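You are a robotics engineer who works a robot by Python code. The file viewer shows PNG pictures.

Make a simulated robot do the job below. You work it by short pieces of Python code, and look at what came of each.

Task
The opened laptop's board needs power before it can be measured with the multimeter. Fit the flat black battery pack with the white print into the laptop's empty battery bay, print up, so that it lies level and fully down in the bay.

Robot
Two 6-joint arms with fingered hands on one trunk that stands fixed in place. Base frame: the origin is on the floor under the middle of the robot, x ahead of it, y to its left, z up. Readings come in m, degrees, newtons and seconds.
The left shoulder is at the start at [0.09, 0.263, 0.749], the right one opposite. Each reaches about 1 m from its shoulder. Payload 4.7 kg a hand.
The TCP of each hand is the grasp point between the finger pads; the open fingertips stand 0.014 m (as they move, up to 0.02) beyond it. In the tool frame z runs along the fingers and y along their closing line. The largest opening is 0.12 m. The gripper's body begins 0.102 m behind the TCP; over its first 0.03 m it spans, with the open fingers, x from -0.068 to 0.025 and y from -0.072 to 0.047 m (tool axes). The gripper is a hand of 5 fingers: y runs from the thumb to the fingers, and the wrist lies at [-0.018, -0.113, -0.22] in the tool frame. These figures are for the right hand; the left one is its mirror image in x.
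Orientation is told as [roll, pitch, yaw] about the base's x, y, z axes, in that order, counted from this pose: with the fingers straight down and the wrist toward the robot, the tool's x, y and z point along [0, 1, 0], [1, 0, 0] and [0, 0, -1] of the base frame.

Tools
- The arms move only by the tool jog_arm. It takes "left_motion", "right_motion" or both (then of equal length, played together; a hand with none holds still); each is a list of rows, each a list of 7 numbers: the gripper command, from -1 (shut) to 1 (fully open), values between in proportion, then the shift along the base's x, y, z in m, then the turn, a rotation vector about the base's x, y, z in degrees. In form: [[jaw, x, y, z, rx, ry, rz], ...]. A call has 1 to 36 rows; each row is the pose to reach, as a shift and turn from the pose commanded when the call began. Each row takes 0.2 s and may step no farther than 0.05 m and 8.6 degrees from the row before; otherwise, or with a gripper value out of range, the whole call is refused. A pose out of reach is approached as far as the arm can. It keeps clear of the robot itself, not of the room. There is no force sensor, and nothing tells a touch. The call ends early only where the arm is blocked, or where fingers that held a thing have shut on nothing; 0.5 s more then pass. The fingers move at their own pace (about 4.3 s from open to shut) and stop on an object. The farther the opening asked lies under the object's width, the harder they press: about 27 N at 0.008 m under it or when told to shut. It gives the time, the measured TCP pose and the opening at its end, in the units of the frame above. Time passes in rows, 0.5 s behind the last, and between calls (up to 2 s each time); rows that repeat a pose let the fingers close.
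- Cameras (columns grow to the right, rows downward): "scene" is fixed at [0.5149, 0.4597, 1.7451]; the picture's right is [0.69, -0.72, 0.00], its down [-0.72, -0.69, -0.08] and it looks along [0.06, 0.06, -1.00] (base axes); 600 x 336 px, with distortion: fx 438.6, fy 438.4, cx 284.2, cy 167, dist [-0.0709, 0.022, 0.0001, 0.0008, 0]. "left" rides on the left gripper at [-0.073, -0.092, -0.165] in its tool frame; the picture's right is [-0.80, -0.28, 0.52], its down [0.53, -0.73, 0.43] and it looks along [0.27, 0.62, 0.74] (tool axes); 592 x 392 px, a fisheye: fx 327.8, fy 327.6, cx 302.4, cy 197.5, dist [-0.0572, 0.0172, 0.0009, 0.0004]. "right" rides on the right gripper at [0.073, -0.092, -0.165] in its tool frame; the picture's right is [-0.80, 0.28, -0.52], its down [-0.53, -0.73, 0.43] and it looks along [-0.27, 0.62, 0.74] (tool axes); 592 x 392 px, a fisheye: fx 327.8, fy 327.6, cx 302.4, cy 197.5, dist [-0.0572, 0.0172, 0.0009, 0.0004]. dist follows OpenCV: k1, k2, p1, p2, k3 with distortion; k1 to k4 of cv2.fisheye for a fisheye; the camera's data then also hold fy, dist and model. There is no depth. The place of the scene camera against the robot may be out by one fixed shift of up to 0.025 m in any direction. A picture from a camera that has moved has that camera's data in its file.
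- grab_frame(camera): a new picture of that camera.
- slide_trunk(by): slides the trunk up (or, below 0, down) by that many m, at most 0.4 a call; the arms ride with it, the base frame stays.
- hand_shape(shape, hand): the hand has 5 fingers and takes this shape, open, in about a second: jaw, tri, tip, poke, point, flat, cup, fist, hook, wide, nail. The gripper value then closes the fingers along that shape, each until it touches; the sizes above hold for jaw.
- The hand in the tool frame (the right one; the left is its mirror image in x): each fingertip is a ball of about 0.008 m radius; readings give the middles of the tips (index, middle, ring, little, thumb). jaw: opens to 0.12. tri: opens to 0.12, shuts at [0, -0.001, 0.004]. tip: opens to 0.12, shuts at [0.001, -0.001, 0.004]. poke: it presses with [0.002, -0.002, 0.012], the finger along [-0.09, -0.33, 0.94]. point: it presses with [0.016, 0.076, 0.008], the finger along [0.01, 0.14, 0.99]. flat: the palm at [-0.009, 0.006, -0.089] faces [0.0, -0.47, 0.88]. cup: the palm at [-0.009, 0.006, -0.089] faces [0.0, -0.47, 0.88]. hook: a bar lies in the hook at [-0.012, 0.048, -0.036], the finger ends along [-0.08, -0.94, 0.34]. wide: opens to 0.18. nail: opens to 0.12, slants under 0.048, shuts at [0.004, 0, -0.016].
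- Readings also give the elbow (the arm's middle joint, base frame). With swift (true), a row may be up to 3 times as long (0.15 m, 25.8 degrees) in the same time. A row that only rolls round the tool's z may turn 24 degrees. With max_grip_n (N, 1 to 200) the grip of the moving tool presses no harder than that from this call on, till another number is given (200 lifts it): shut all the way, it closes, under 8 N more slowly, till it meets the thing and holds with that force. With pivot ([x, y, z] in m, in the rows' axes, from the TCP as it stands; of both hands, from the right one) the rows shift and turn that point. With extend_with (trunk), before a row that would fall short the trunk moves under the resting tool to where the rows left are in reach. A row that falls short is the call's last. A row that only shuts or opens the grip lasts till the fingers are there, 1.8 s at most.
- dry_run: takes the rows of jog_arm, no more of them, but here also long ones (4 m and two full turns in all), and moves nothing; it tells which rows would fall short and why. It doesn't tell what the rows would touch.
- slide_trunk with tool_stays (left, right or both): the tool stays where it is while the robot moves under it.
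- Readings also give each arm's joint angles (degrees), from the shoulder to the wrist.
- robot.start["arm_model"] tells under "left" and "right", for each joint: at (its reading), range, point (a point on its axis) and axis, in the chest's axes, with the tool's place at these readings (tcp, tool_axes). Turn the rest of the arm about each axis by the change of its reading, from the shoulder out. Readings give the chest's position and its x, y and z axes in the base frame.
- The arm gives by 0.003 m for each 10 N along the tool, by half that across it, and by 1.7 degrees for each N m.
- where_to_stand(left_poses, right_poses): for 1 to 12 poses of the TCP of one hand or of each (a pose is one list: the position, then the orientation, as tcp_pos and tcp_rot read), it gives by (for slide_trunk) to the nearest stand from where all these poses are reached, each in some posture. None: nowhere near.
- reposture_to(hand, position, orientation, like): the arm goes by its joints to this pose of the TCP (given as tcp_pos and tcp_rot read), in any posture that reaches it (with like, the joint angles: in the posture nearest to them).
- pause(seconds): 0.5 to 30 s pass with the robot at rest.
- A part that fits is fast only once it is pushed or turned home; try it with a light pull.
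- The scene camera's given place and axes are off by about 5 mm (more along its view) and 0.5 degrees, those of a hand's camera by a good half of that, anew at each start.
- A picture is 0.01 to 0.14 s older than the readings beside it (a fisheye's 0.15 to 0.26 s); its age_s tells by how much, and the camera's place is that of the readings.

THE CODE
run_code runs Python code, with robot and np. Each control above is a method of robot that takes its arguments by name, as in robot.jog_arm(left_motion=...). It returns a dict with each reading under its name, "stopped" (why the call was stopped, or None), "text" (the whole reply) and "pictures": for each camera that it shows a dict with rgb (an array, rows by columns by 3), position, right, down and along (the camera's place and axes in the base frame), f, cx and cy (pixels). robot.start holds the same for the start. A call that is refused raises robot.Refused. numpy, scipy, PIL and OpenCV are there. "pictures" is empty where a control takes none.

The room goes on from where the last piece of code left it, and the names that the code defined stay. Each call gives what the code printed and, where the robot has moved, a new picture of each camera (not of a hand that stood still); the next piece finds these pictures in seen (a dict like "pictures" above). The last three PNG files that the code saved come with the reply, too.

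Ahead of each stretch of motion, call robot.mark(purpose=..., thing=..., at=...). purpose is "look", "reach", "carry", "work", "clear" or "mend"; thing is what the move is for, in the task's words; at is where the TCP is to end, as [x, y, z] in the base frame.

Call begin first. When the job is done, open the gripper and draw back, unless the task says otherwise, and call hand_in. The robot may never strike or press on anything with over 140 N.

Request:
begin()

```text
The code runs in /workdir/runs/start0.
t: 0.0
left_tcp_pos: [0.2945, 0.4179, 0.9198]
left_tcp_rot: [0.0, 0.1, 0.1]
left_finger_gap: 0.1195
left_shape: jaw
left_fingertips: [[-0.0069, 0.0677, 0.004], [0.0128, 0.0682, 0.0045], [0.0324, 0.0691, 0.0], [0.0507, 0.0669, -0.0219], [0.0005, -0.0688, 0.003]]
left_joint angles: [62.5, 121.5, 0.0, 120.7, -53.8, 96.5, -136.8]
left_elbow: [0.0106, 0.6365, 0.9475]
right_tcp_pos: [0.6873, 0.1236, 0.9593]
right_tcp_rot: [-0.1, 0.1, 0.0]
right_finger_gap: 0.1198
right_shape: jaw
right_fingertips: [[0.0067, 0.0679, 0.0046], [-0.0137, 0.0676, 0.0051], [-0.033, 0.069, 0.0001], [-0.0523, 0.0668, -0.0218], [-0.0004, -0.0688, 0.0034]]
right_joint angles: [117.9, -1.4, 0.0, 40.1, 10.7, -115.4, 33.8]
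right_elbow: [0.4314, -0.063, 0.9392]
trunk travel left (down, up): [-0.214, 0.726]
chest position: [0.0016, 0.0014, 0.7381]
chest axes: [[1.0, 0.0004, -0.003], [-0.0004, 1.0, -0.0027], [0.003, 0.0027, 1.0]]
at 0 s; pictures: scene, right, left
```

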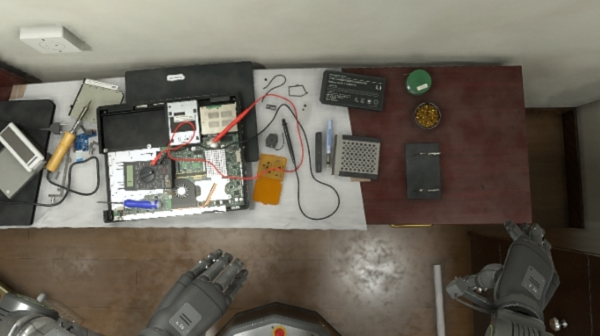

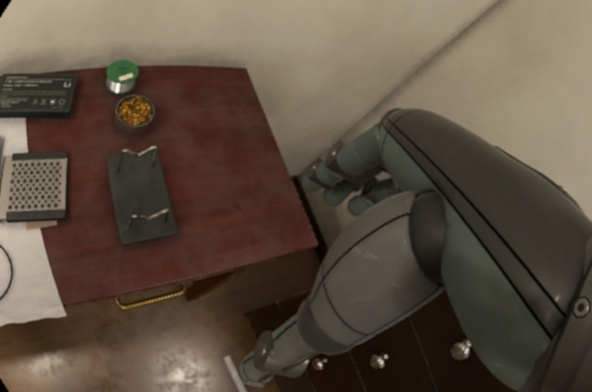

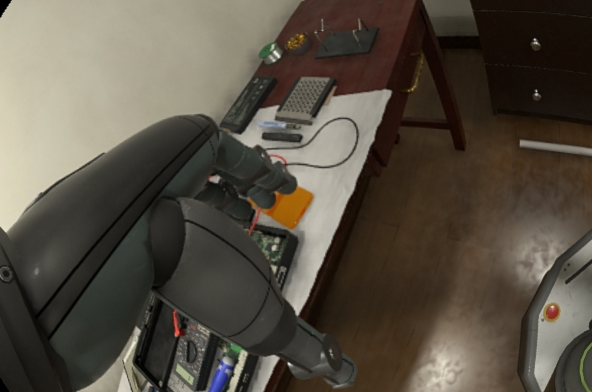

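```python
import cv2, json
from PIL import Image
s=robot.start
print(s.keys())
for k,p in s['pictures'].items():
    print(k,{a:(b if a!='rgb' else b.shape) for a,b in p.items()})
print(s['arm_model'])
def crop(p,box,sc,name):
    im=Image.fromarray(p['rgb'] if isinstance(p,dict) else p).crop(box)
    im=im.resize((im.width*sc,im.height*sc),Image.BICUBIC); im.save(name)
P0=s['pictures']
crop(P0['scene'],(80,50,280,240),5,'a.png')
crop(P0['scene'],(270,50,460,210),5,'b.png')
crop(P0['right'],(0,40,200,260),4,'c.png')
```

```text
dict_keys(['stopped', 'text', 't', 'left_tcp_pos', 'left_tcp_rot', 'left_finger_gap', 'left_shape', 'left_fingertips', 'left_joint angles', 'left_elbow', 'right_tcp_pos', 'right_tcp_rot', 'right_finger_gap', 'right_shape', 'right_fingertips', 'right_joint angles', 'right_elbow', 'trunk travel left (down, up)', 'chest position', 'chest axes', 'pictures', 'arm_model'])
scene {'position': array([0.5149, 0.4597, 1.7451]), 'right': array([ 0.6924, -0.7215,  0.    ]), 'down': array([-0.719 , -0.69  , -0.0827]), 'along': array([ 0.0597,  0.0573, -0.9966]), 'f': 438.6, 'cx': 284.2, 'cy': 167.0, 'fy': 438.4, 'dist': array([-0.0709,  0.022 ,  0.0001,  0.0008,  0.    ]), 'model': 'radial', 'age_s': 0.111, 'rgb': (336, 600, 3)}
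right {'position': array([0.5981, 0.1979, 1.1262]), 'right': array([ 0.2807, -0.8035,  0.5251]), 'down': array([-0.7332, -0.5325, -0.4229]), 'along': array([ 0.6194, -0.2662, -0.7386]), 'f': 327.8, 'cx': 302.4, 'cy': 197.5, 'fy': 327.6, 'dist': array([-0.0572,  0.0172,  0.0009,  0.0004]), 'model': 'fisheye', 'age_s': 0.234, 'rgb': (392, 592, 3)}
left {'position': array([0.2038, 0.3473, 1.0854]), 'right': array([-0.2783, -0.8047, -0.5244]), 'down': array([-0.7323,  0.5311, -0.4262]), 'along': array([ 0.6214,  0.2655, -0.7371]), 'f': 327.8, 'cx': 302.4, 'cy': 197.5, 'fy': 327.6, 'dist': array([-0.0572,  0.0172,  0.0009,  0.0004]), 'model': 'fisheye', 'age_s': 0.216, 'rgb': (392, 592, 3)}
{'left': {'at': [62.46, 121.52, 0.0, 120.75, -53.83, 96.49, -136.79], 'range': [[-66.0, 170.0], [-23.0, 147.0], [0.0, 0.0], [2.0, 144.0], [-164.0, 164.0], [-115.0, 115.0], [-172.0, 172.0]], 'point': [[0.0678, 0.1893, 0.001], [0.0876, 0.2612, 0.0128], [0.0593, 0.3753, 0.0637], [0.0083, 0.633, 0.2099], [0.0627, 0.5822, 0.2898], [0.1753, 0.4309, 0.4063], [0.2087, 0.4311, 0.3626]], 'axis': [[0.0009, -0.9545, -0.2981], [0.4598, -0.2643, 0.8478], [0.0, 0.0, 0.0], [0.8602, 0.3697, -0.3512], [-0.5079, 0.6826, -0.5254], [0.5444, 0.7271, 0.4183], [-0.6059, -0.004, 0.7956]], 'slides': [False, False, False, False, False, False, False], 'tcp': [0.2899, 0.4141, 0.1865], 'tool_axes': [[-0.0004, 1.0, 0.0047], [1.0, 0.0004, 0.0051], [0.0051, 0.0047, -1.0]]}, 'right': {'at': [117.88, -1.4, 0.0, 40.08, 10.73, -115.38, 33.81], 'range': [[-66.0, 170.0], [-23.0, 147.0], [0.0, 0.0], [2.0, 144.0], [-164.0, 164.0], [-115.0, 115.0], [-172.0, 172.0]], 'point': [[0.0678, -0.1933, 0.0], [0.0874, -0.2592, 0.0312], [0.1946, -0.2036, 0.0738], [0.4295, -0.0653, 0.2006], [0.4938, -0.0105, 0.2699], [0.5687, 0.1002, 0.4469],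 [0.602, 0.1004, 0.4031]], 'axis': [[-0.0009, -0.9561, 0.2929], [0.4701, -0.2589, -0.8438], [0.0, 0.0, 0.0], [0.2806, -0.8626, 0.421], [0.3376, 0.4993, 0.798], [0.443, -0.8323, 0.3333], [0.6057, 0.0037, -0.7957]], 'slides': [False, False, False, False, False, False, False], 'tcp': [0.6832, 0.119, 0.2272], 'tool_axes': [[-0.0003, 1.0, 0.0044], [1.0, 0.0003, 0.0048], [0.0048, 0.0044, -1.0]]}}
at 0 s; pictures: a.png, b.png, c.png
```

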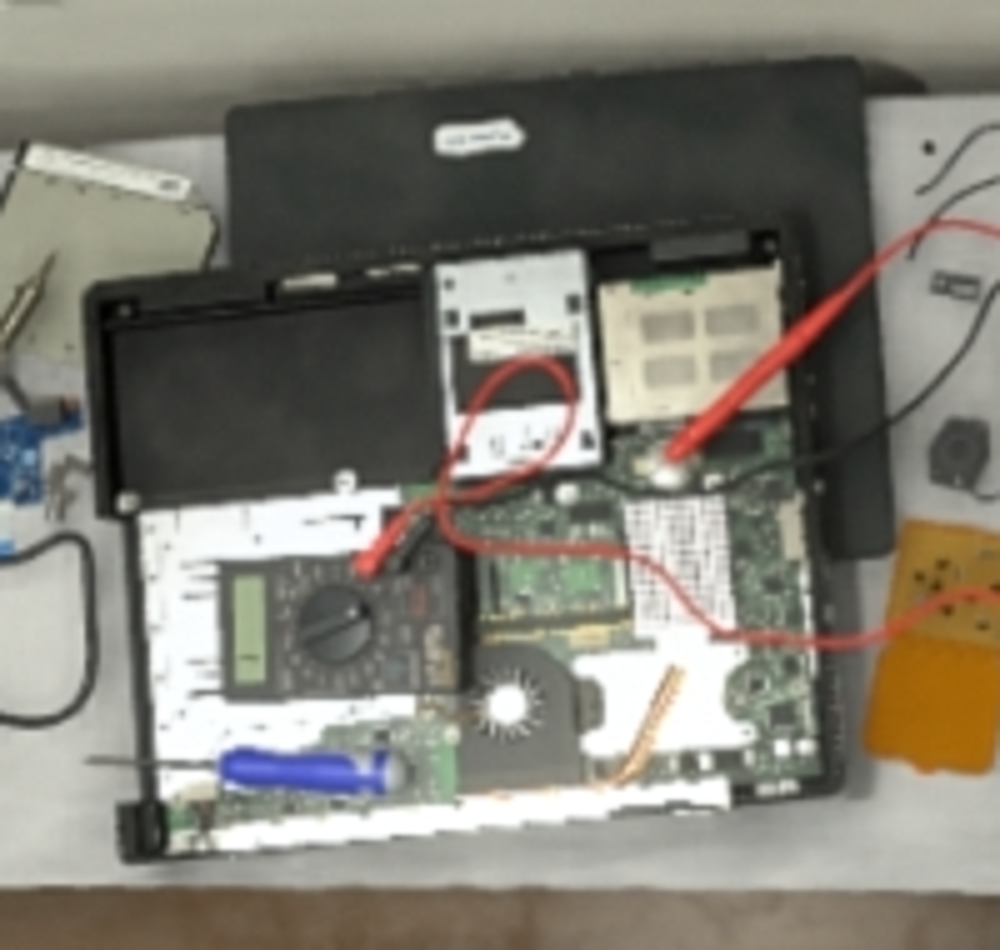

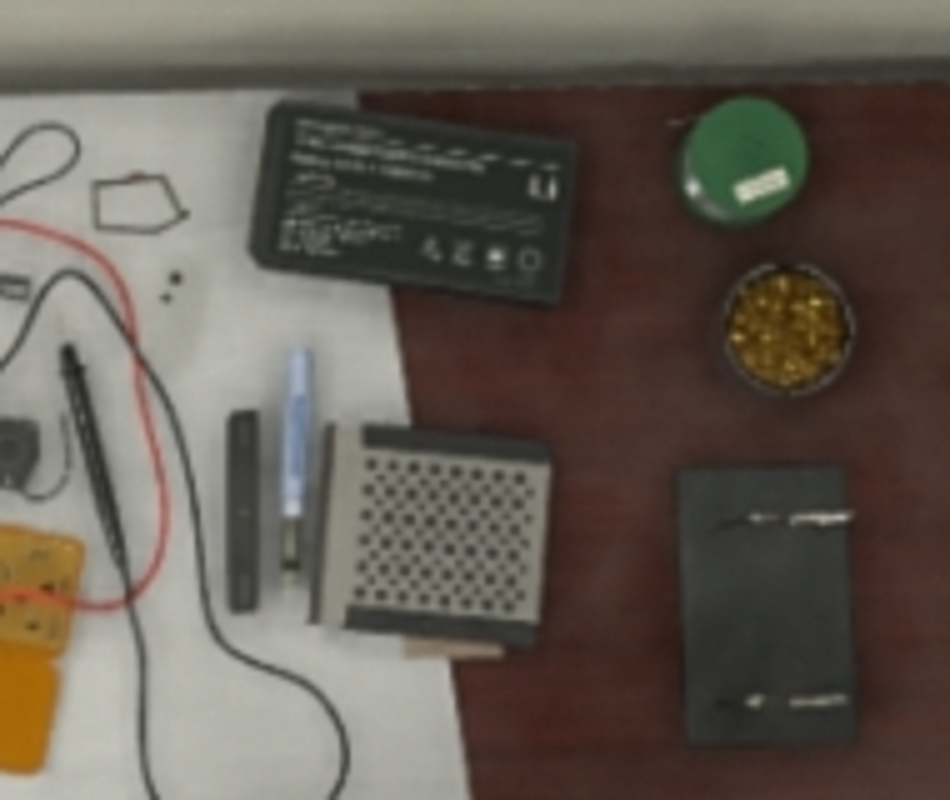

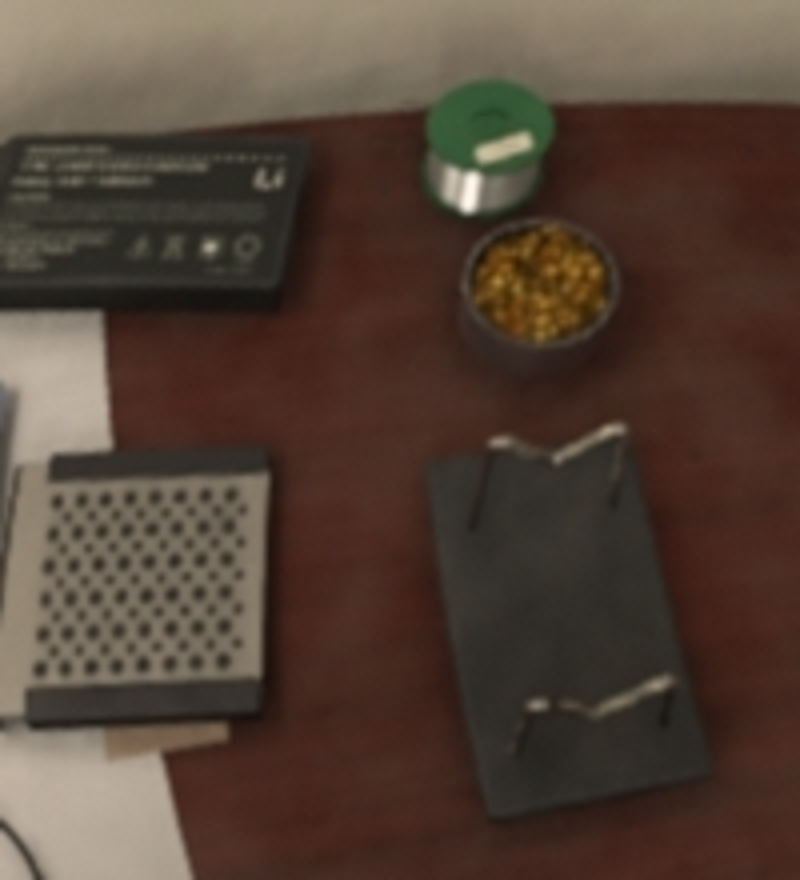

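```python
from scipy.spatial.transform import Rotation as Rot
from scipy.optimize import least_squares
np.set_printoptions(precision=4,suppress=True)
def KD(p): return np.array([[p['f'],0,p['cx']],[0,p['fy'],p['cy']],[0,0,1.]]),np.array(p['dist'],float)
def RC(p): return np.array([p['right'],p['down'],p['along']],float).T
def ray(p,uv):
    K,D=KD(p); a=np.array(uv,float).reshape(-1,1,2)
    n=cv2.fisheye.undistortPoints(a,K,D) if p['model']=='fisheye' else cv2.undistortPoints(a,K,D)
    d=RC(p)@np.array([n[0,0,0],n[0,0,1],1]); return np.array(p['position'],float),d/np.linalg.norm(d)
def proj(p,X):
    K,D=KD(p); X=np.array(X,float).reshape(-1,3); c=(X-p['position'])@RC(p)
    if p['model']=='fisheye': u,_=cv2.fisheye.projectPoints(c.reshape(-1,1,3),np.zeros(3),np.zeros(3),K,D)
    else: u,_=cv2.projectPoints(c,np.zeros(3),np.zeros(3),K,D)
    return u.reshape(-1,2)
def onz(p,uv,z):
    o,d=ray(p,uv); return o+d*(z-o[2])/d[2]
def tri(obs):
    A=np.zeros((3,3));b=np.zeros(3)
    for p,uv in obs:
        o,d=ray(p,uv);M=np.eye(3)-np.outer(d,d);A+=M;b+=M@o
    X=np.linalg.solve(A,b)
    return X,[np.round(proj(p,X)[0]-uv,1) for p,uv in obs]
def avg(cam,n=8):
    fr=[robot.grab_frame(camera=cam)['pictures'][cam] for i in range(n)]
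    p=dict(fr[-1]); p['f32']=np.mean([f['rgb'].astype(float) for f in fr],0); p['rgb']=p['f32'].round().astype(np.uint8); return p
S0=avg('scene');R0=avg('right');L0=avg('left')
def cropg(p,box,sc,name,g=0.6):
    a=p.get('f32',p['rgb']).astype(np.float32)[box[1]:box[3],box[0]:box[2]]
    a=cv2.resize(a,None,fx=sc,fy=sc,interpolation=cv2.INTER_CUBIC)
    a=(np.clip(a/255,0,1)**g*255).astype(np.uint8); Image.fromarray(a).save(name); return a
cropg(S0,(90,90,190,170),10,'a.png',0.5)
cropg(L0,(200,0,400,160),5,'b.png',0.7)
cropg(L0,(110,270,270,392),6,'c.png',0.6)
```

```text
at 0 s; pictures: a.png, b.png, c.png
```

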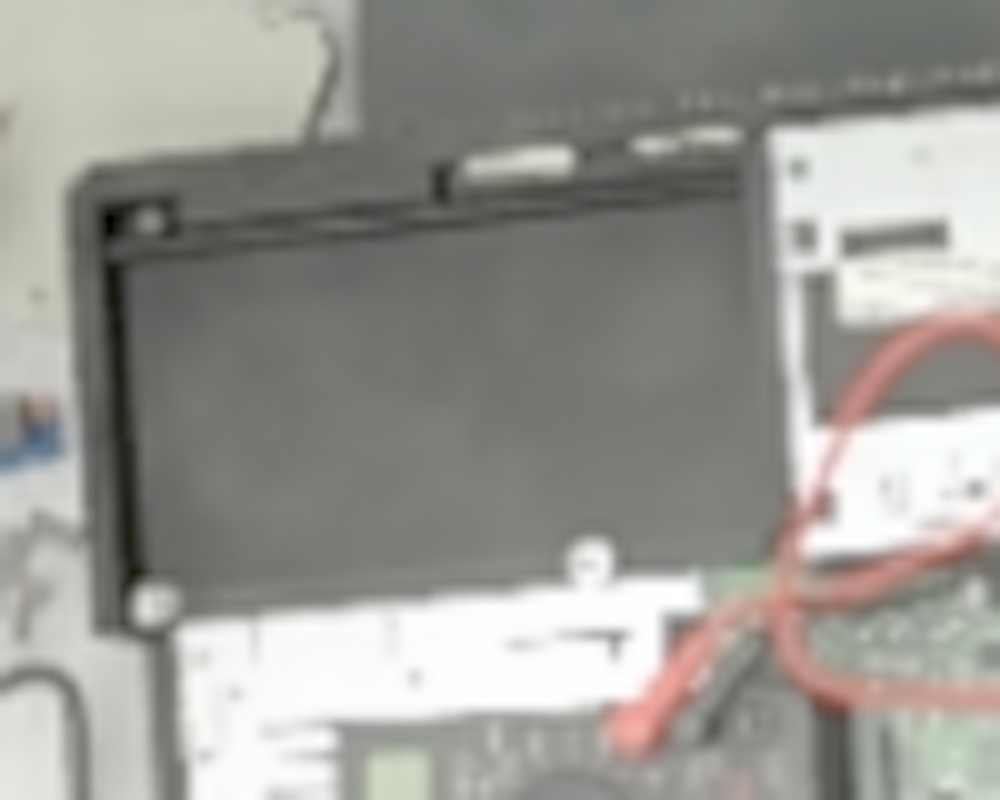

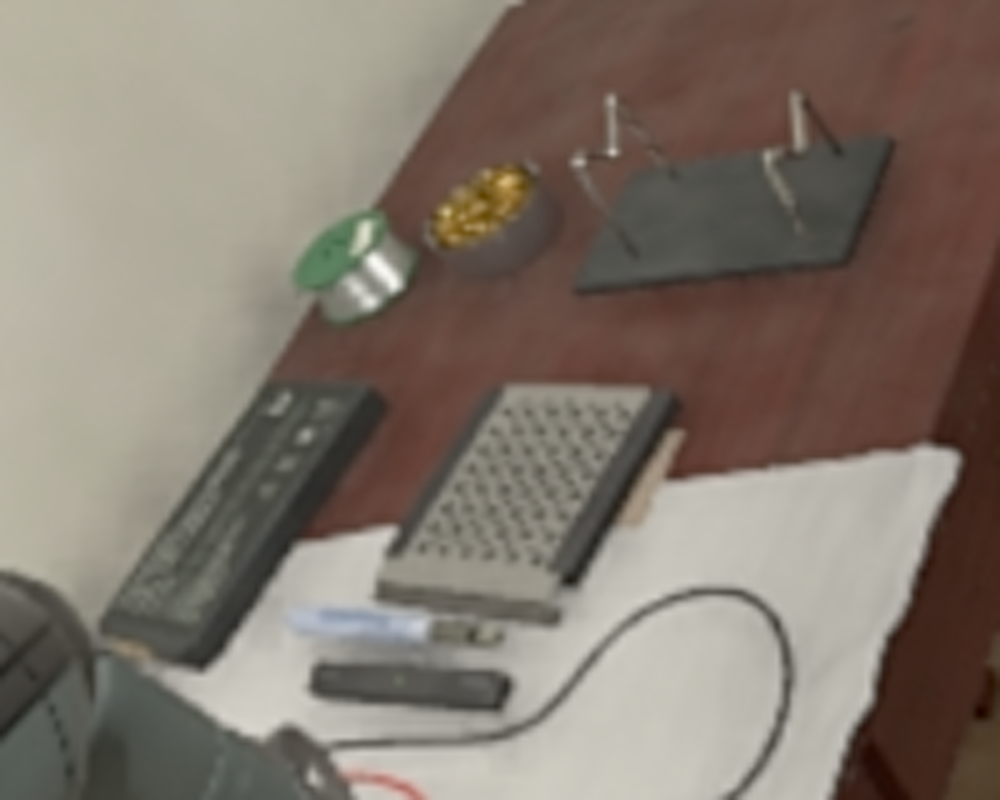

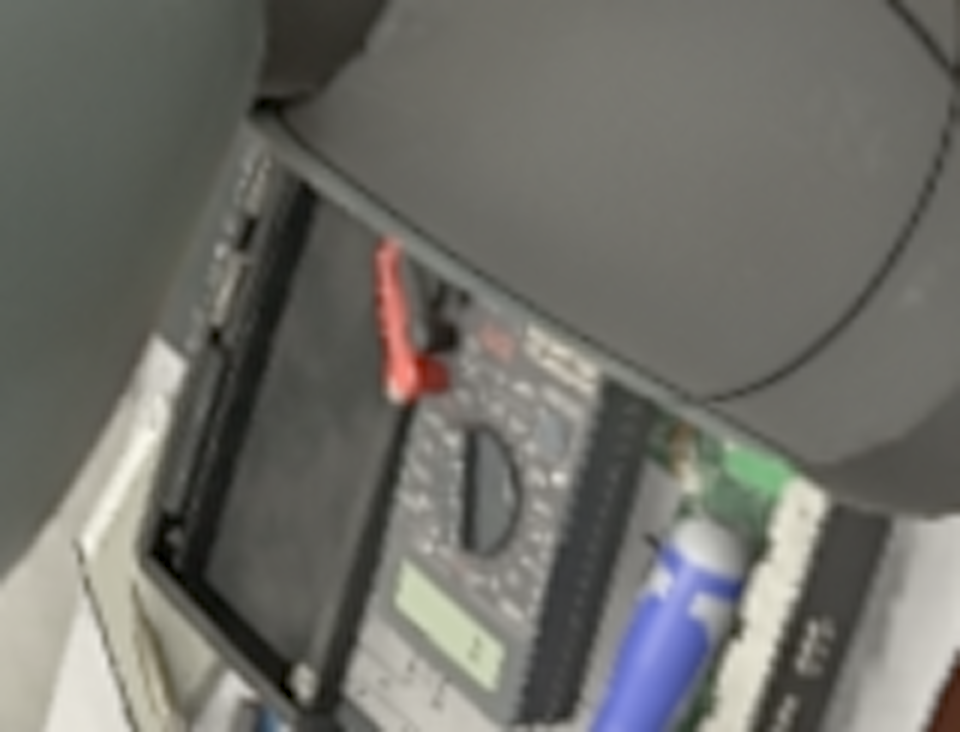

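```python
cropg(S0,(310,55,450,205),7,'a.png',0.7)
cropg(R0,(0,50,190,250),5,'b.png',0.7)
cropg(L0,(210,60,350,150),8,'c.png',0.7)
```

```text
at 0 s; pictures: a.png, b.png, c.png
```

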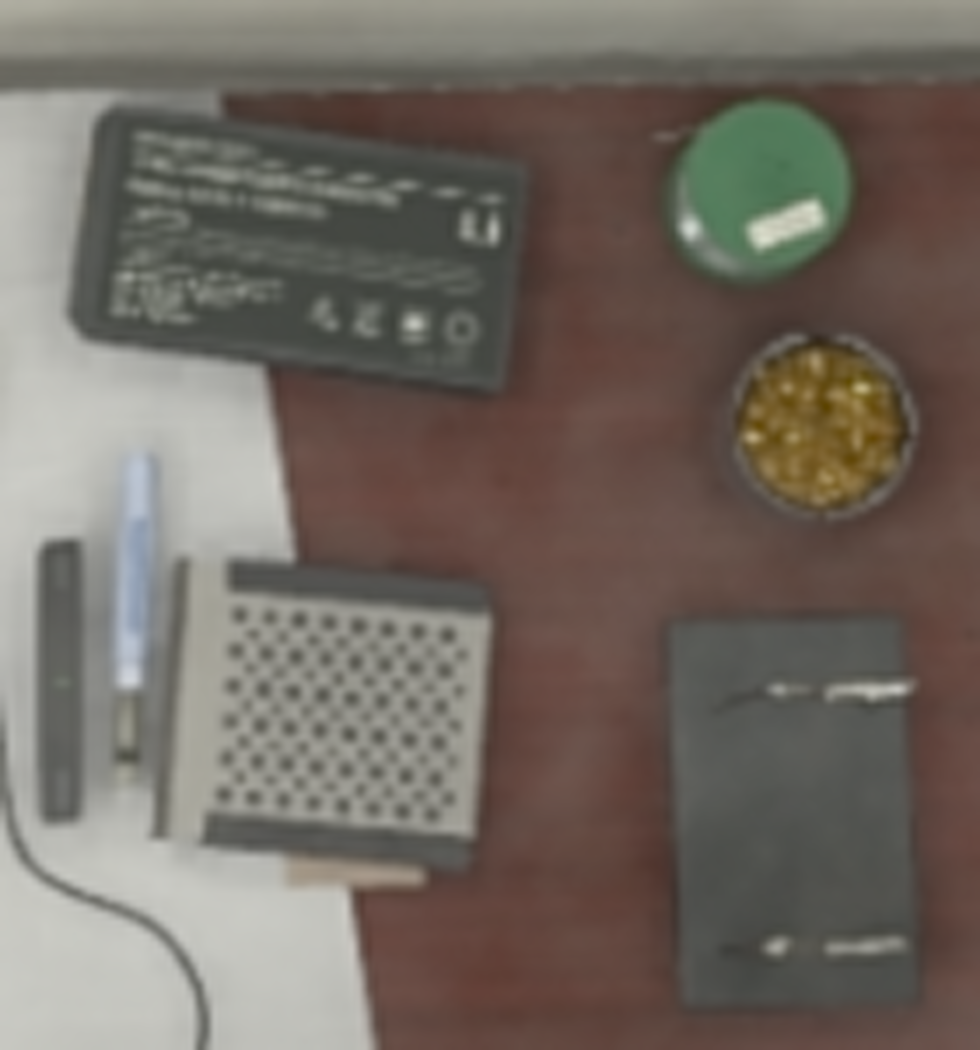

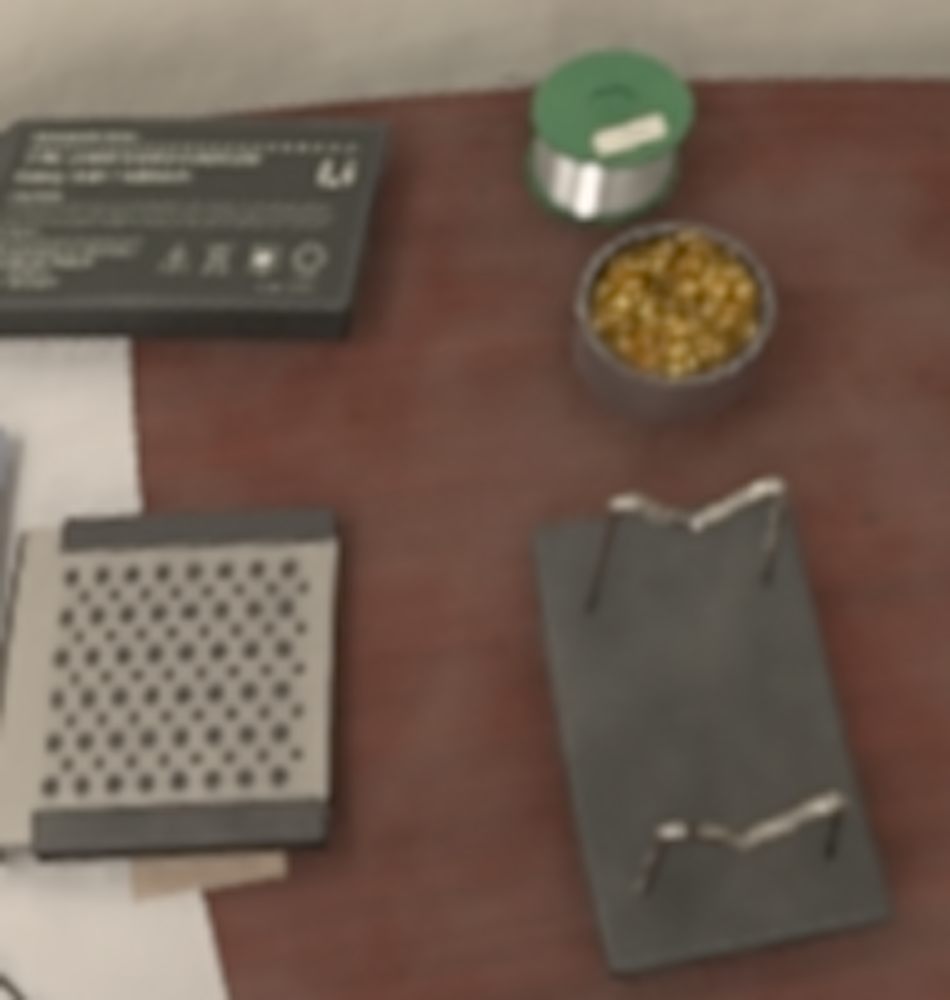

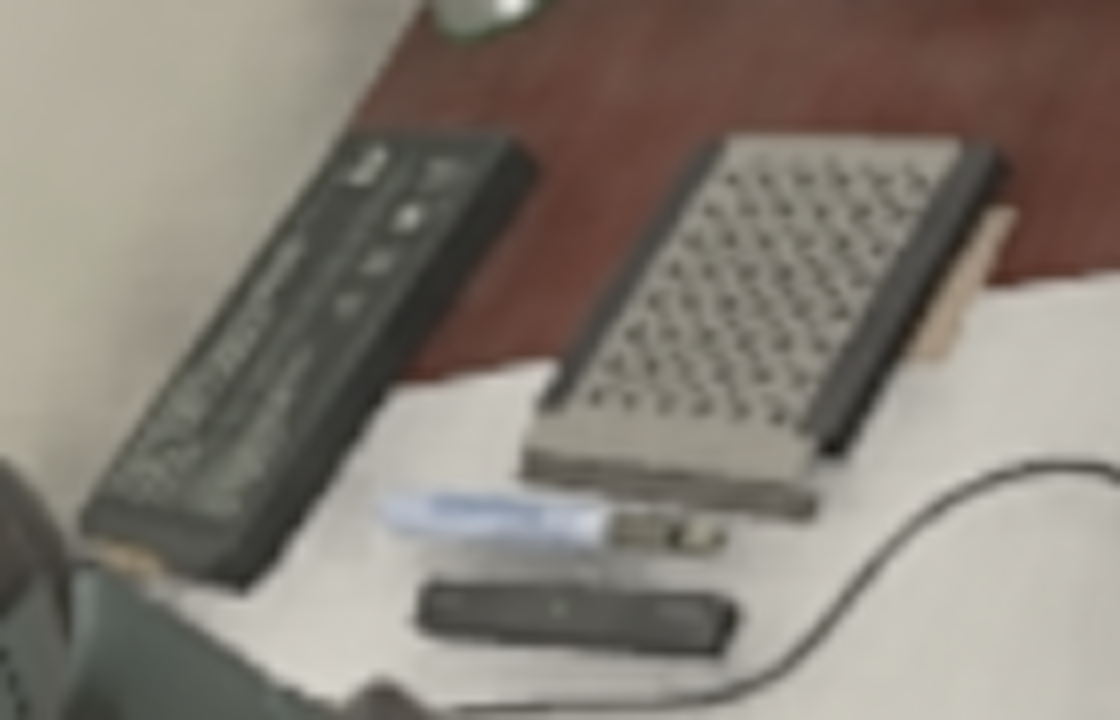

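```python
def px(box,sc): return lambda x,y: np.array([box[0]+(x+.5)/sc-.5,box[1]+(y+.5)/sc-.5])
a=px((310,55),7);b=px((0,50),5);c=px((210,60),8);c2=px((200,0),5);c3=px((110,270),6);a2=px((80,50),5);a3=px((90,90),10)
F={'Li':(a(480,228),b(337,175),c(365,167)),
'sq':(a(414,324),b(263,259),c(407,215)),
'ring':(a(461,330),b(309,259),c(440,174)),
'lab':(a(787,225),b(630,135),c2(364,236)),
'pl_fl':(a(670,620),b(535,530),c2(577,289)),
'pl_nl':(a(682,1006),b(613,967),c2(848,260)),
'pl_nr':(a(918,1000),b(887,912),c2(892,139)),
'tan_r':(a(425,884),b(286,876),c(1018,207)),
'tan_l':(a(287,886),b(134,900),c(945,360)),
'h1':(a(239,613),b(71,576),c(596,400)),
'h2':(a(224,795),b(50,786),c(780,416)),
'bNR':(a(503,385),b(352,305),c(510,138)),
'bFR':(a(528,163),b(388,122),c(345,130)),
}
for k,(u,v,w) in F.items():
    X,e=tri([(R0,v),(L0,w)]); X2,e2=tri([(S0,u),(R0,v),(L0,w)])
    print(k,X,e,'scene err',proj(S0,X)[0]-u,'|',X2)
G={'screw':(a3(152,604),c3(303,680)),'screw2':(a3(150,218),c3(174,538)),'lcd':(a2(250,627),c3(450,626)),'plug':(a3(630,730),c3(402,387))}
for k,(u,w) in G.items(): print(k,tri([(S0,u),(L0,w)]))
```

```text
Li [0.8479 0.4744 0.746 ] [array([-0.2, -0.7]), array([0.5, 0.1])] scene err [0.5543 8.2001] | [0.8616 0.4834 0.7359]
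sq [0.8089 0.4677 0.747 ] [array([-0.2, -0.6]), array([0.4, 0. ])] scene err [0.8489 8.2085] | [0.8213 0.4766 0.737 ]
ring [0.8184 0.4556 0.746 ] [array([-0.1, -0.3]), array([0.2, 0. ])] scene err [0.6503 8.0818] | [0.8311 0.4641 0.736 ]
lab [0.9129 0.4019 0.7583] [array([-0., -0.]), array([0., 0.])] scene err [-0.2692  8.9595] | [0.9305 0.4096 0.7468]
pl_fl [0.7983 0.3398 0.7331] [array([0.2, 0.4]), array([-0.3,  0. ])] scene err [0.0886 7.885 ] | [0.8107 0.3452 0.7225]
pl_nl [0.7109 0.2509 0.73  ] [array([0.6, 0.9]), array([-0.7,  0.1])] scene err [0.7384 6.2561] | [0.718  0.254  0.7226]
pl_nr [0.7644 0.1977 0.7315] [array([0.4, 0.6]), array([-0.4,  0.1])] scene err [-0.7096  6.2242] | [0.7738 0.199  0.7232]
tan_r [0.68   0.339  0.7278] [array([-0., -0.]), array([0., 0.])] scene err [0.5774 7.0868] | [0.6878 0.3439 0.7196]
tan_l [0.6493 0.3717 0.7274] [array([-0.2, -0.3]), array([0.2, 0. ])] scene err [1.0385 6.6095] | [0.6558 0.377  0.7199]
h1 [0.7025 0.4449 0.7354] [array([-0.1, -0.3]), array([0.2, 0. ])] scene err [1.0504 7.1316] | [0.7108 0.4522 0.727 ]
h2 [0.656  0.4082 0.7355] [array([-0.2, -0.4]), array([0.3, 0. ])] scene err [1.0351 6.4931] | [0.6625 0.414  0.7282]
bNR [0.8173 0.4345 0.7421] [array([-0.2, -0.6]), array([0.4, 0. ])] scene err [0.6137 7.1252] | [0.8285 0.4416 0.7331]
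bFR [0.8738 0.4766 0.7468] [array([-0.1, -0.3]), array([0.2, 0. ])] scene err [0.539  8.9686] | [0.8895 0.4865 0.7357]
screw (array([0.3166, 0.8458, 0.7406]), [array([ 1.3, -0.4]), array([-0.6,  1.4])])
screw2 (array([0.3789, 0.9129, 0.7396]), [array([ 1. , -0.2]), array([-0.5,  0.9])])
lcd (array([0.317 , 0.7595, 0.7482]), [array([ 0.9, -0.2]), array([-0.5,  1. ])])
plug (array([0.377 , 0.735 , 0.7715]), [array([ 0.6, -0.1]), array([-0.4,  0.8])])
at 0 s; pictures: none, as the robot has not moved
```

```python
def adj(p,x):
    q=dict(p); R=RC(p); U,_,Vt=np.linalg.svd(R); R=U@Vt
    q['position']=np.array(p['position'])+R@x[:3]; R=R@Rot.from_rotvec(x[3:6]).as_matrix()
    q['right'],q['down'],q['along']=R.T; return q
OBS={}
for k,(u,v,w) in F.items(): OBS[k]=[('scene',S0,u),('right',R0,v),('left',L0,w)]
for k,(u,w) in G.items(): OBS[k]=[('scene',S0,u),('left',L0,w)]
cams=['scene','right','left']
def ba(OBS,sig=0.5):
    ks=list(OBS); X0=np.concatenate([tri([(p,u) for _,p,u in OBS[k]])[0] for k in ks])
    pr=np.array([.014]*3+[np.radians(.4)]*3+([.0025]*3+[np.radians(.25)]*3)*2)
    def f(x):
        r=[x[:18]/pr]; cache={}
        for i,k in enumerate(ks):
            for cn,p,u in OBS[k]:
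                j=cams.index(cn)
                if id(p) not in cache: cache[id(p)]=adj(p,x[6*j:6*j+6])
                r.append((proj(cache[id(p)],x[18+3*i:21+3*i])[0]-u)/sig)
        return np.concatenate(r)
    o=least_squares(f,np.r_[np.zeros(18),X0],x_scale=0.01,loss='soft_l1')
    print('rms px',np.sqrt(np.mean(o.fun[18:]**2))*sig)
    return {cn:o.x[6*j:6*j+6] for j,cn in enumerate(cams)},{k:o.x[18+3*i:21+3*i] for i,k in enumerate(ks)}
CAL,PT=ba(OBS)
print(CAL);[print(k,v) for k,v in PT.items()]
S=adj(S0,CAL['scene']);L=adj(L0,CAL['left']);Rr=adj(R0,CAL['right'])
zt=np.mean([PT[k][2] for k in['Li','sq','ring']])
C=np.array([onz(S,a(*u),zt) for u in [(122,105),(528,163),(503,386),(92,335)]]);print(C,C.mean(0))
for i in range(4): d=C[(i+1)%4]-C[i];print(np.linalg.norm(d),np.degrees(np.arctan2(d[1],d[0])))
B=np.array([onz(S,a3(*u),0.74) for u in [(125,265),(742,200),(775,560),(150,625)]]);print(B,B.mean(0))
for i in range(4): d=B[(i+1)%4]-B[i];print(np.linalg.norm(d),np.degrees(np.arctan2(d[1],d[0])))
print('table back',[onz(S,u,0.728) for u in [(60,79),(290,68),(522,65)]])
cropg(S0,(0,0,600,336),2,'a.png',0.7)
```

```text
rms px 0.19324288626143585
{'scene': array([-0.0008,  0.0101,  0.0075, -0.0017,  0.0024,  0.0012]), 'right': array([ 0.0012, -0.0006, -0.0008, -0.0007, -0.    ,  0.0029]), 'left': array([ 0.0002,  0.0009,  0.001 , -0.0049, -0.0003, -0.0017])}
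Li [0.8542 0.4794 0.739 ]
sq [0.8144 0.4728 0.7401]
ring [0.8241 0.4604 0.7392]
lab [0.9221 0.4064 0.7503]
pl_fl [0.8042 0.3431 0.7257]
pl_nl [0.7136 0.2528 0.7244]
pl_nr [0.7685 0.1982 0.7253]
tan_r [0.6826 0.3417 0.722 ]
tan_l [0.6511 0.3746 0.7221]
h1 [0.7053 0.449  0.7299]
h2 [0.6577 0.4114 0.7305]
bNR [0.8219 0.4383 0.736 ]
bFR [0.8816 0.4825 0.739 ]
screw [0.3119 0.8314 0.7486]
screw2 [0.3727 0.8982 0.7465]
lcd [0.3122 0.7468 0.7569]
plug [0.3706 0.7235 0.7789]
[[0.8017 0.5938 0.7394]
 [0.8815 0.4826 0.7394]
 [0.8198 0.4376 0.7394]
 [0.7377 0.5475 0.7394]] [0.8102 0.5154 0.7394]
0.13691050594048815 -54.306152989881404
0.07644916158594289 -143.8719797985822
0.13717657635005137 126.74206001381404
0.07895715606655893 35.937808097274974
[[0.3601 0.8974 0.74  ]
 [0.4711 0.8025 0.74  ]
 [0.417  0.7371 0.74  ]
 [0.3053 0.8323 0.74  ]] [0.3884 0.8173 0.74  ]
0.14607591031006867 -40.54208060704861
0.08479615201733888 -129.57977719401134
0.14679823662915067 139.54812428268934
0.08501820549103462 49.930999497772035
table back [array([0.3498, 1.0429, 0.728 ]), array([0.7473, 0.661 , 0.728 ]), array([1.1427, 0.2657, 0.728 ])]
at 0 s; pictures: a.png
```

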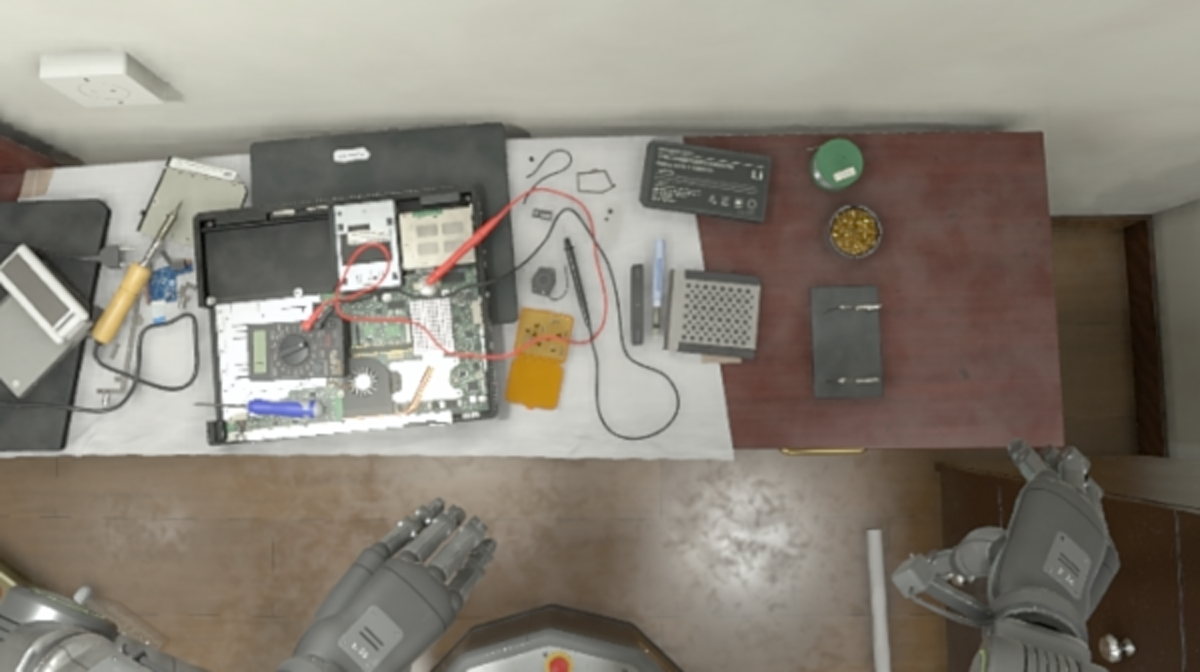

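```python
cropg(S0,(500,80,600,150),10,'a.png',0.5)
cropg(R0,(220,0,520,260),4,'b.png',0.6)
cropg(L0,(280,0,592,170),4,'c.png',0.5)
print(robot.where_to_stand(left_poses=[[0.81,0.515,0.73,0,0,36],[0.81,0.515,0.85,0,0,36],[0.388,0.817,0.74,0,0,49.5],[0.388,0.817,0.85,0,0,49.5],[0.6,0.66,0.86,0,0,43]]))
p0=np.array(s['left_tcp_pos'])
rows=[[1,*(np.array(q[:3])-p0),0,0,q[3]] for q in [[0.80,0.505,0.85,36],[0.81,0.515,0.73,36],[0.80,0.505,0.85,36],[0.388,0.817,0.85,49.5],[0.388,0.817,0.74,49.5]]]
print(robot.dry_run(left_motion=rows))
```

```text
{'stopped': None, 'text': 'by: 0.5', 'by': 0.5, 'pictures': {}}
{'stopped': None, 'text': 'left hand would fall short: row 1, 2, 3, 4, 5 (row 1: joint 2 at its end (1 is at the shoulder); short by 0.327 m and 23.0 degrees; the last pose is in reach with the trunk moved by -0.2 m; with extend_with the robot looks for a place from which the rows are in reach)\nleft fingertips at the last pose, as now bent (base frame): [[0.438, 0.864, 0.737], [0.422, 0.877, 0.736], [0.408, 0.891, 0.741], [0.393, 0.901, 0.763], [0.343, 0.764, 0.738]]', 'left hand would fall short': 'row 1, 2, 3, 4, 5 (row 1: joint 2 at its end (1 is at the shoulder); short by 0.327 m and 23.0 degrees; the last pose is in reach with the trunk moved by -0.2 m; with extend_with the robot looks for a place from which the rows are in reach)', 'left fingertips at the last pose, as now bent (base frame)': [[0.438, 0.864, 0.737], [0.422, 0.877, 0.736], [0.408, 0.891, 0.741], [0.393, 0.901, 0.763], [0.343, 0.764, 0.738]], 'pictures': {}}
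at 0 s; pictures: scene, a.png, b.png, c.png
```

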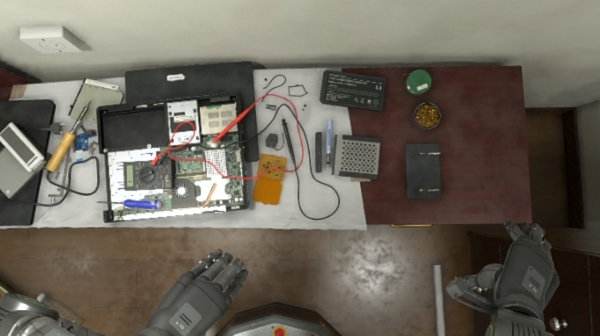

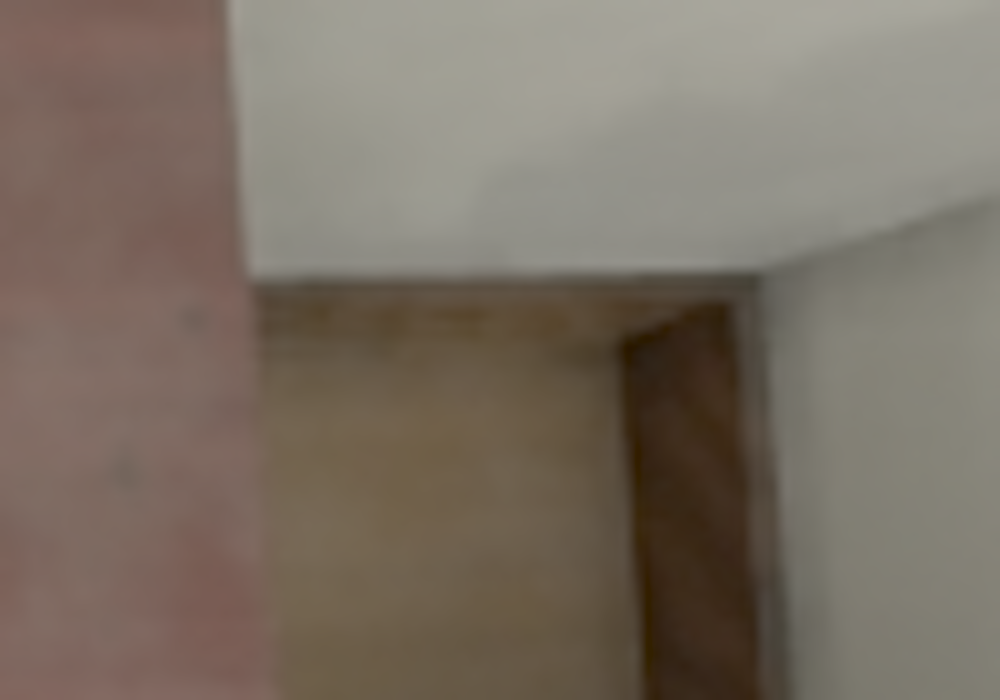

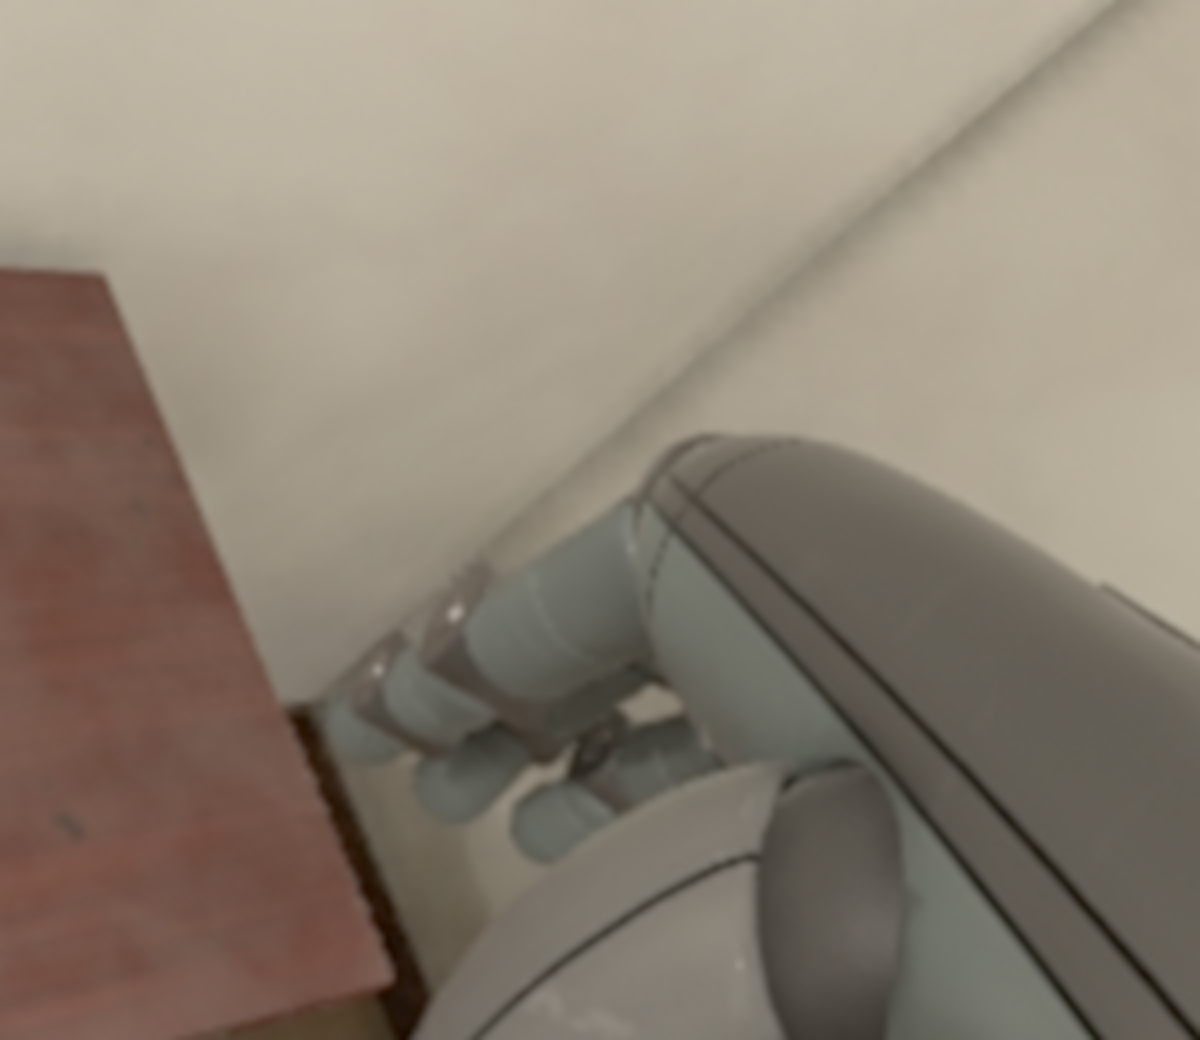

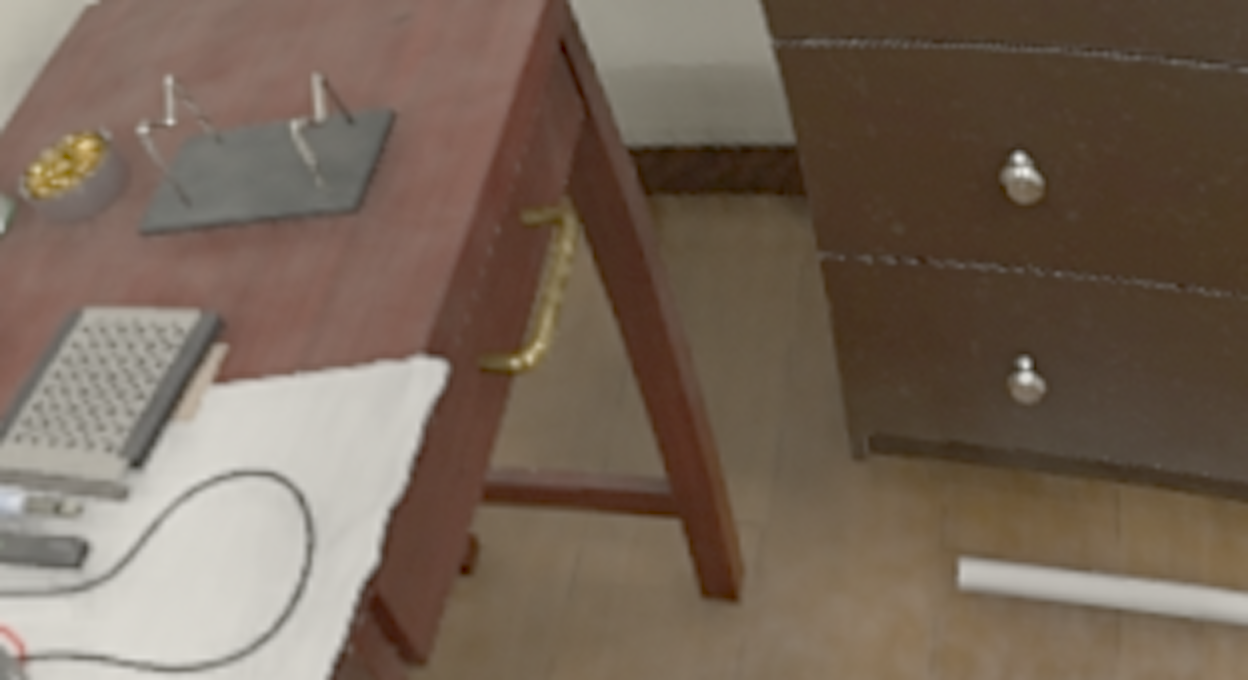

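```python
a4=px((500,80),10);b4=px((220,0),4)
T1=onz(S,(60,79),0.722);T2=onz(S,(522,65),0.722)
eu=(T2-T1)/np.linalg.norm(T2-T1); ev=np.array([-eu[1],eu[0],0]); print(eu,ev,'table back v',T1@ev)
fc=onz(S,a4(622,347),0.0);print('floor corner',fc,fc@ev,fc@eu)
X,e=tri([(S,a4(760,273)),(Rr,b4(310,703))]);print('wall corner',X,e,X@ev,X@eu)
for z in(0.07,0.08,0.1): X=onz(S,a4(760,273),z);print(z,X@ev,X@eu)
print('battery v',C@ev,'bay v',B@ev)
AM=s['arm_model']
CH0=np.array(s['chest position']);CA=np.array(s['chest axes']).T
R00=np.array([[0,1,0],[1,0,0],[0,0,-1.]]).T
def Rtool(rpy): return Rot.from_euler('xyz',rpy,degrees=True).as_matrix()@R00
def fk(q,hand='left',dz=0,pts=False):
    m=AM[hand];R=np.eye(3);t=np.zeros(3);P=[]
    for i in range(7):
        ax=np.array(m['axis'][i]);pt=np.array(m['point'][i]);P.append(R@pt+t)
        if np.linalg.norm(ax)<.5: continue
        Ri=Rot.from_rotvec(ax/np.linalg.norm(ax)*np.radians(q[i]-m['at'][i])).as_matrix()
        t=t+R@(pt-Ri@pt);R=R@Ri
    o=CH0+[0,0,dz]
    p=CA@(R@np.array(m['tcp'])+t)+o; RR=CA@R@np.array(m['tool_axes']).T
    if pts: return p,RR,np.array(P)@CA.T+o
    return p,RR
print(fk(AM['left']['at'],pts=True))
idx=[0,1,3,4,5,6]
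def ik(p,rpy,q0,hand='left',dz=0):
    Rt=Rtool(rpy);rg=np.array(AM[hand]['range'])[idx]
    def f(x):
        q=np.zeros(7);q[idx]=x;pp,R=fk(q,hand,dz)
        return np.r_[pp-p,0.3*Rot.from_matrix(R@Rt.T).as_rotvec()]
    o=least_squares(f,np.clip(np.array(q0,float)[idx],rg[:,0]+.01,rg[:,1]-.01),bounds=(rg[:,0],rg[:,1]))
    q=np.zeros(7);q[idx]=o.x;return q,np.linalg.norm(o.fun)
rng=np.random.default_rng(0)
def allik(p,rpy,hand='left',dz=0,n=14):
    rg=np.array(AM[hand]['range']);out=[]
    for i in range(n):
        q,e=ik(np.array(p),rpy,rng.uniform(rg[:,0],rg[:,1]),hand,dz)
        if e<1e-3 and not any(np.abs(q-o).max()<2 for o in out): out.append(q)
    return [o.round(0).tolist() for o in out]
for dz in (0,0.2,0.3,0.4,0.5,0.6):
    print(dz,'bat',allik([0.81,0.515,0.74],[0,0,36],dz=dz),'bay',allik([0.388,0.817,0.75],[0,0,49.5],dz=dz))
```

```text
[ 0.7141 -0.7     0.    ] [0.7    0.7141 0.    ] table back v 0.991500639872802
floor corner [ 1.5617 -0.1272  0.    ] 1.0024368348225237 1.2042364049812386
wall corner [ 1.5928 -0.13    0.0525] [array([-0.4, -0.2]), array([0.3, 0.1])] 1.0222122802932068 1.2284346105744972
0.07 1.0179161253309434 1.2177352884538555
0.08 1.0158847709632766 1.2106983872196895
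0.1 1.0118220622279421 1.1966245847513568
battery v [0.9852 0.9617 0.8863 0.9074] bay v [0.8929 0.9028 0.8183 0.8081]
(array([0.2919, 0.4161, 0.9226]), array([[-0.0008,  1.    ,  0.0021],
       [ 1.    ,  0.0008,  0.002 ],
       [ 0.002 ,  0.0021, -1.    ]]), array([[0.0693, 0.1907, 0.7384],
       [0.0891, 0.2627, 0.7499],
       [0.0609, 0.3769, 0.8006],
       [0.0103, 0.635 , 0.9463],
       [0.0649, 0.5844, 1.0261],
       [0.1779, 0.4335, 1.1427],
       [0.2112, 0.4336, 1.0989]]))
0 bat [[74.0, 42.0, 0.0, 62.0, 12.0, -107.0, 25.0]] bay []
0.2 bat [[54.0, 37.0, 0.0, 71.0, 13.0, -96.0, 32.0]] bay []
0.3 bat [[47.0, 34.0, 0.0, 69.0, 10.0, -87.0, 33.0]] bay []
0.4 bat [[42.0, 30.0, 0.0, 62.0, 7.0, -75.0, 34.0]] bay [[-29.0, 87.0, 0.0, 95.0, -133.0, 42.0, -109.0], [-29.0, 87.0, 0.0, 95.0, 47.0, -42.0, 71.0]]
0.5 bat [[41.0, 26.0, 0.0, 49.0, 4.0, -61.0, 35.0]] bay [[-19.0, 69.0, 0.0, 86.0, -142.0, 46.0, -122.0], [-19.0, 69.0, 0.0, 86.0, 38.0, -46.0, 58.0]]
0.6 bat [] bay [[-12.0, 56.0, 0.0, 73.0, 32.0, -40.0, 48.0], [-12.0, 56.0, 0.0, 73.0, -148.0, 40.0, -132.0]]
at 0 s; pictures: none, as the robot has not moved
```

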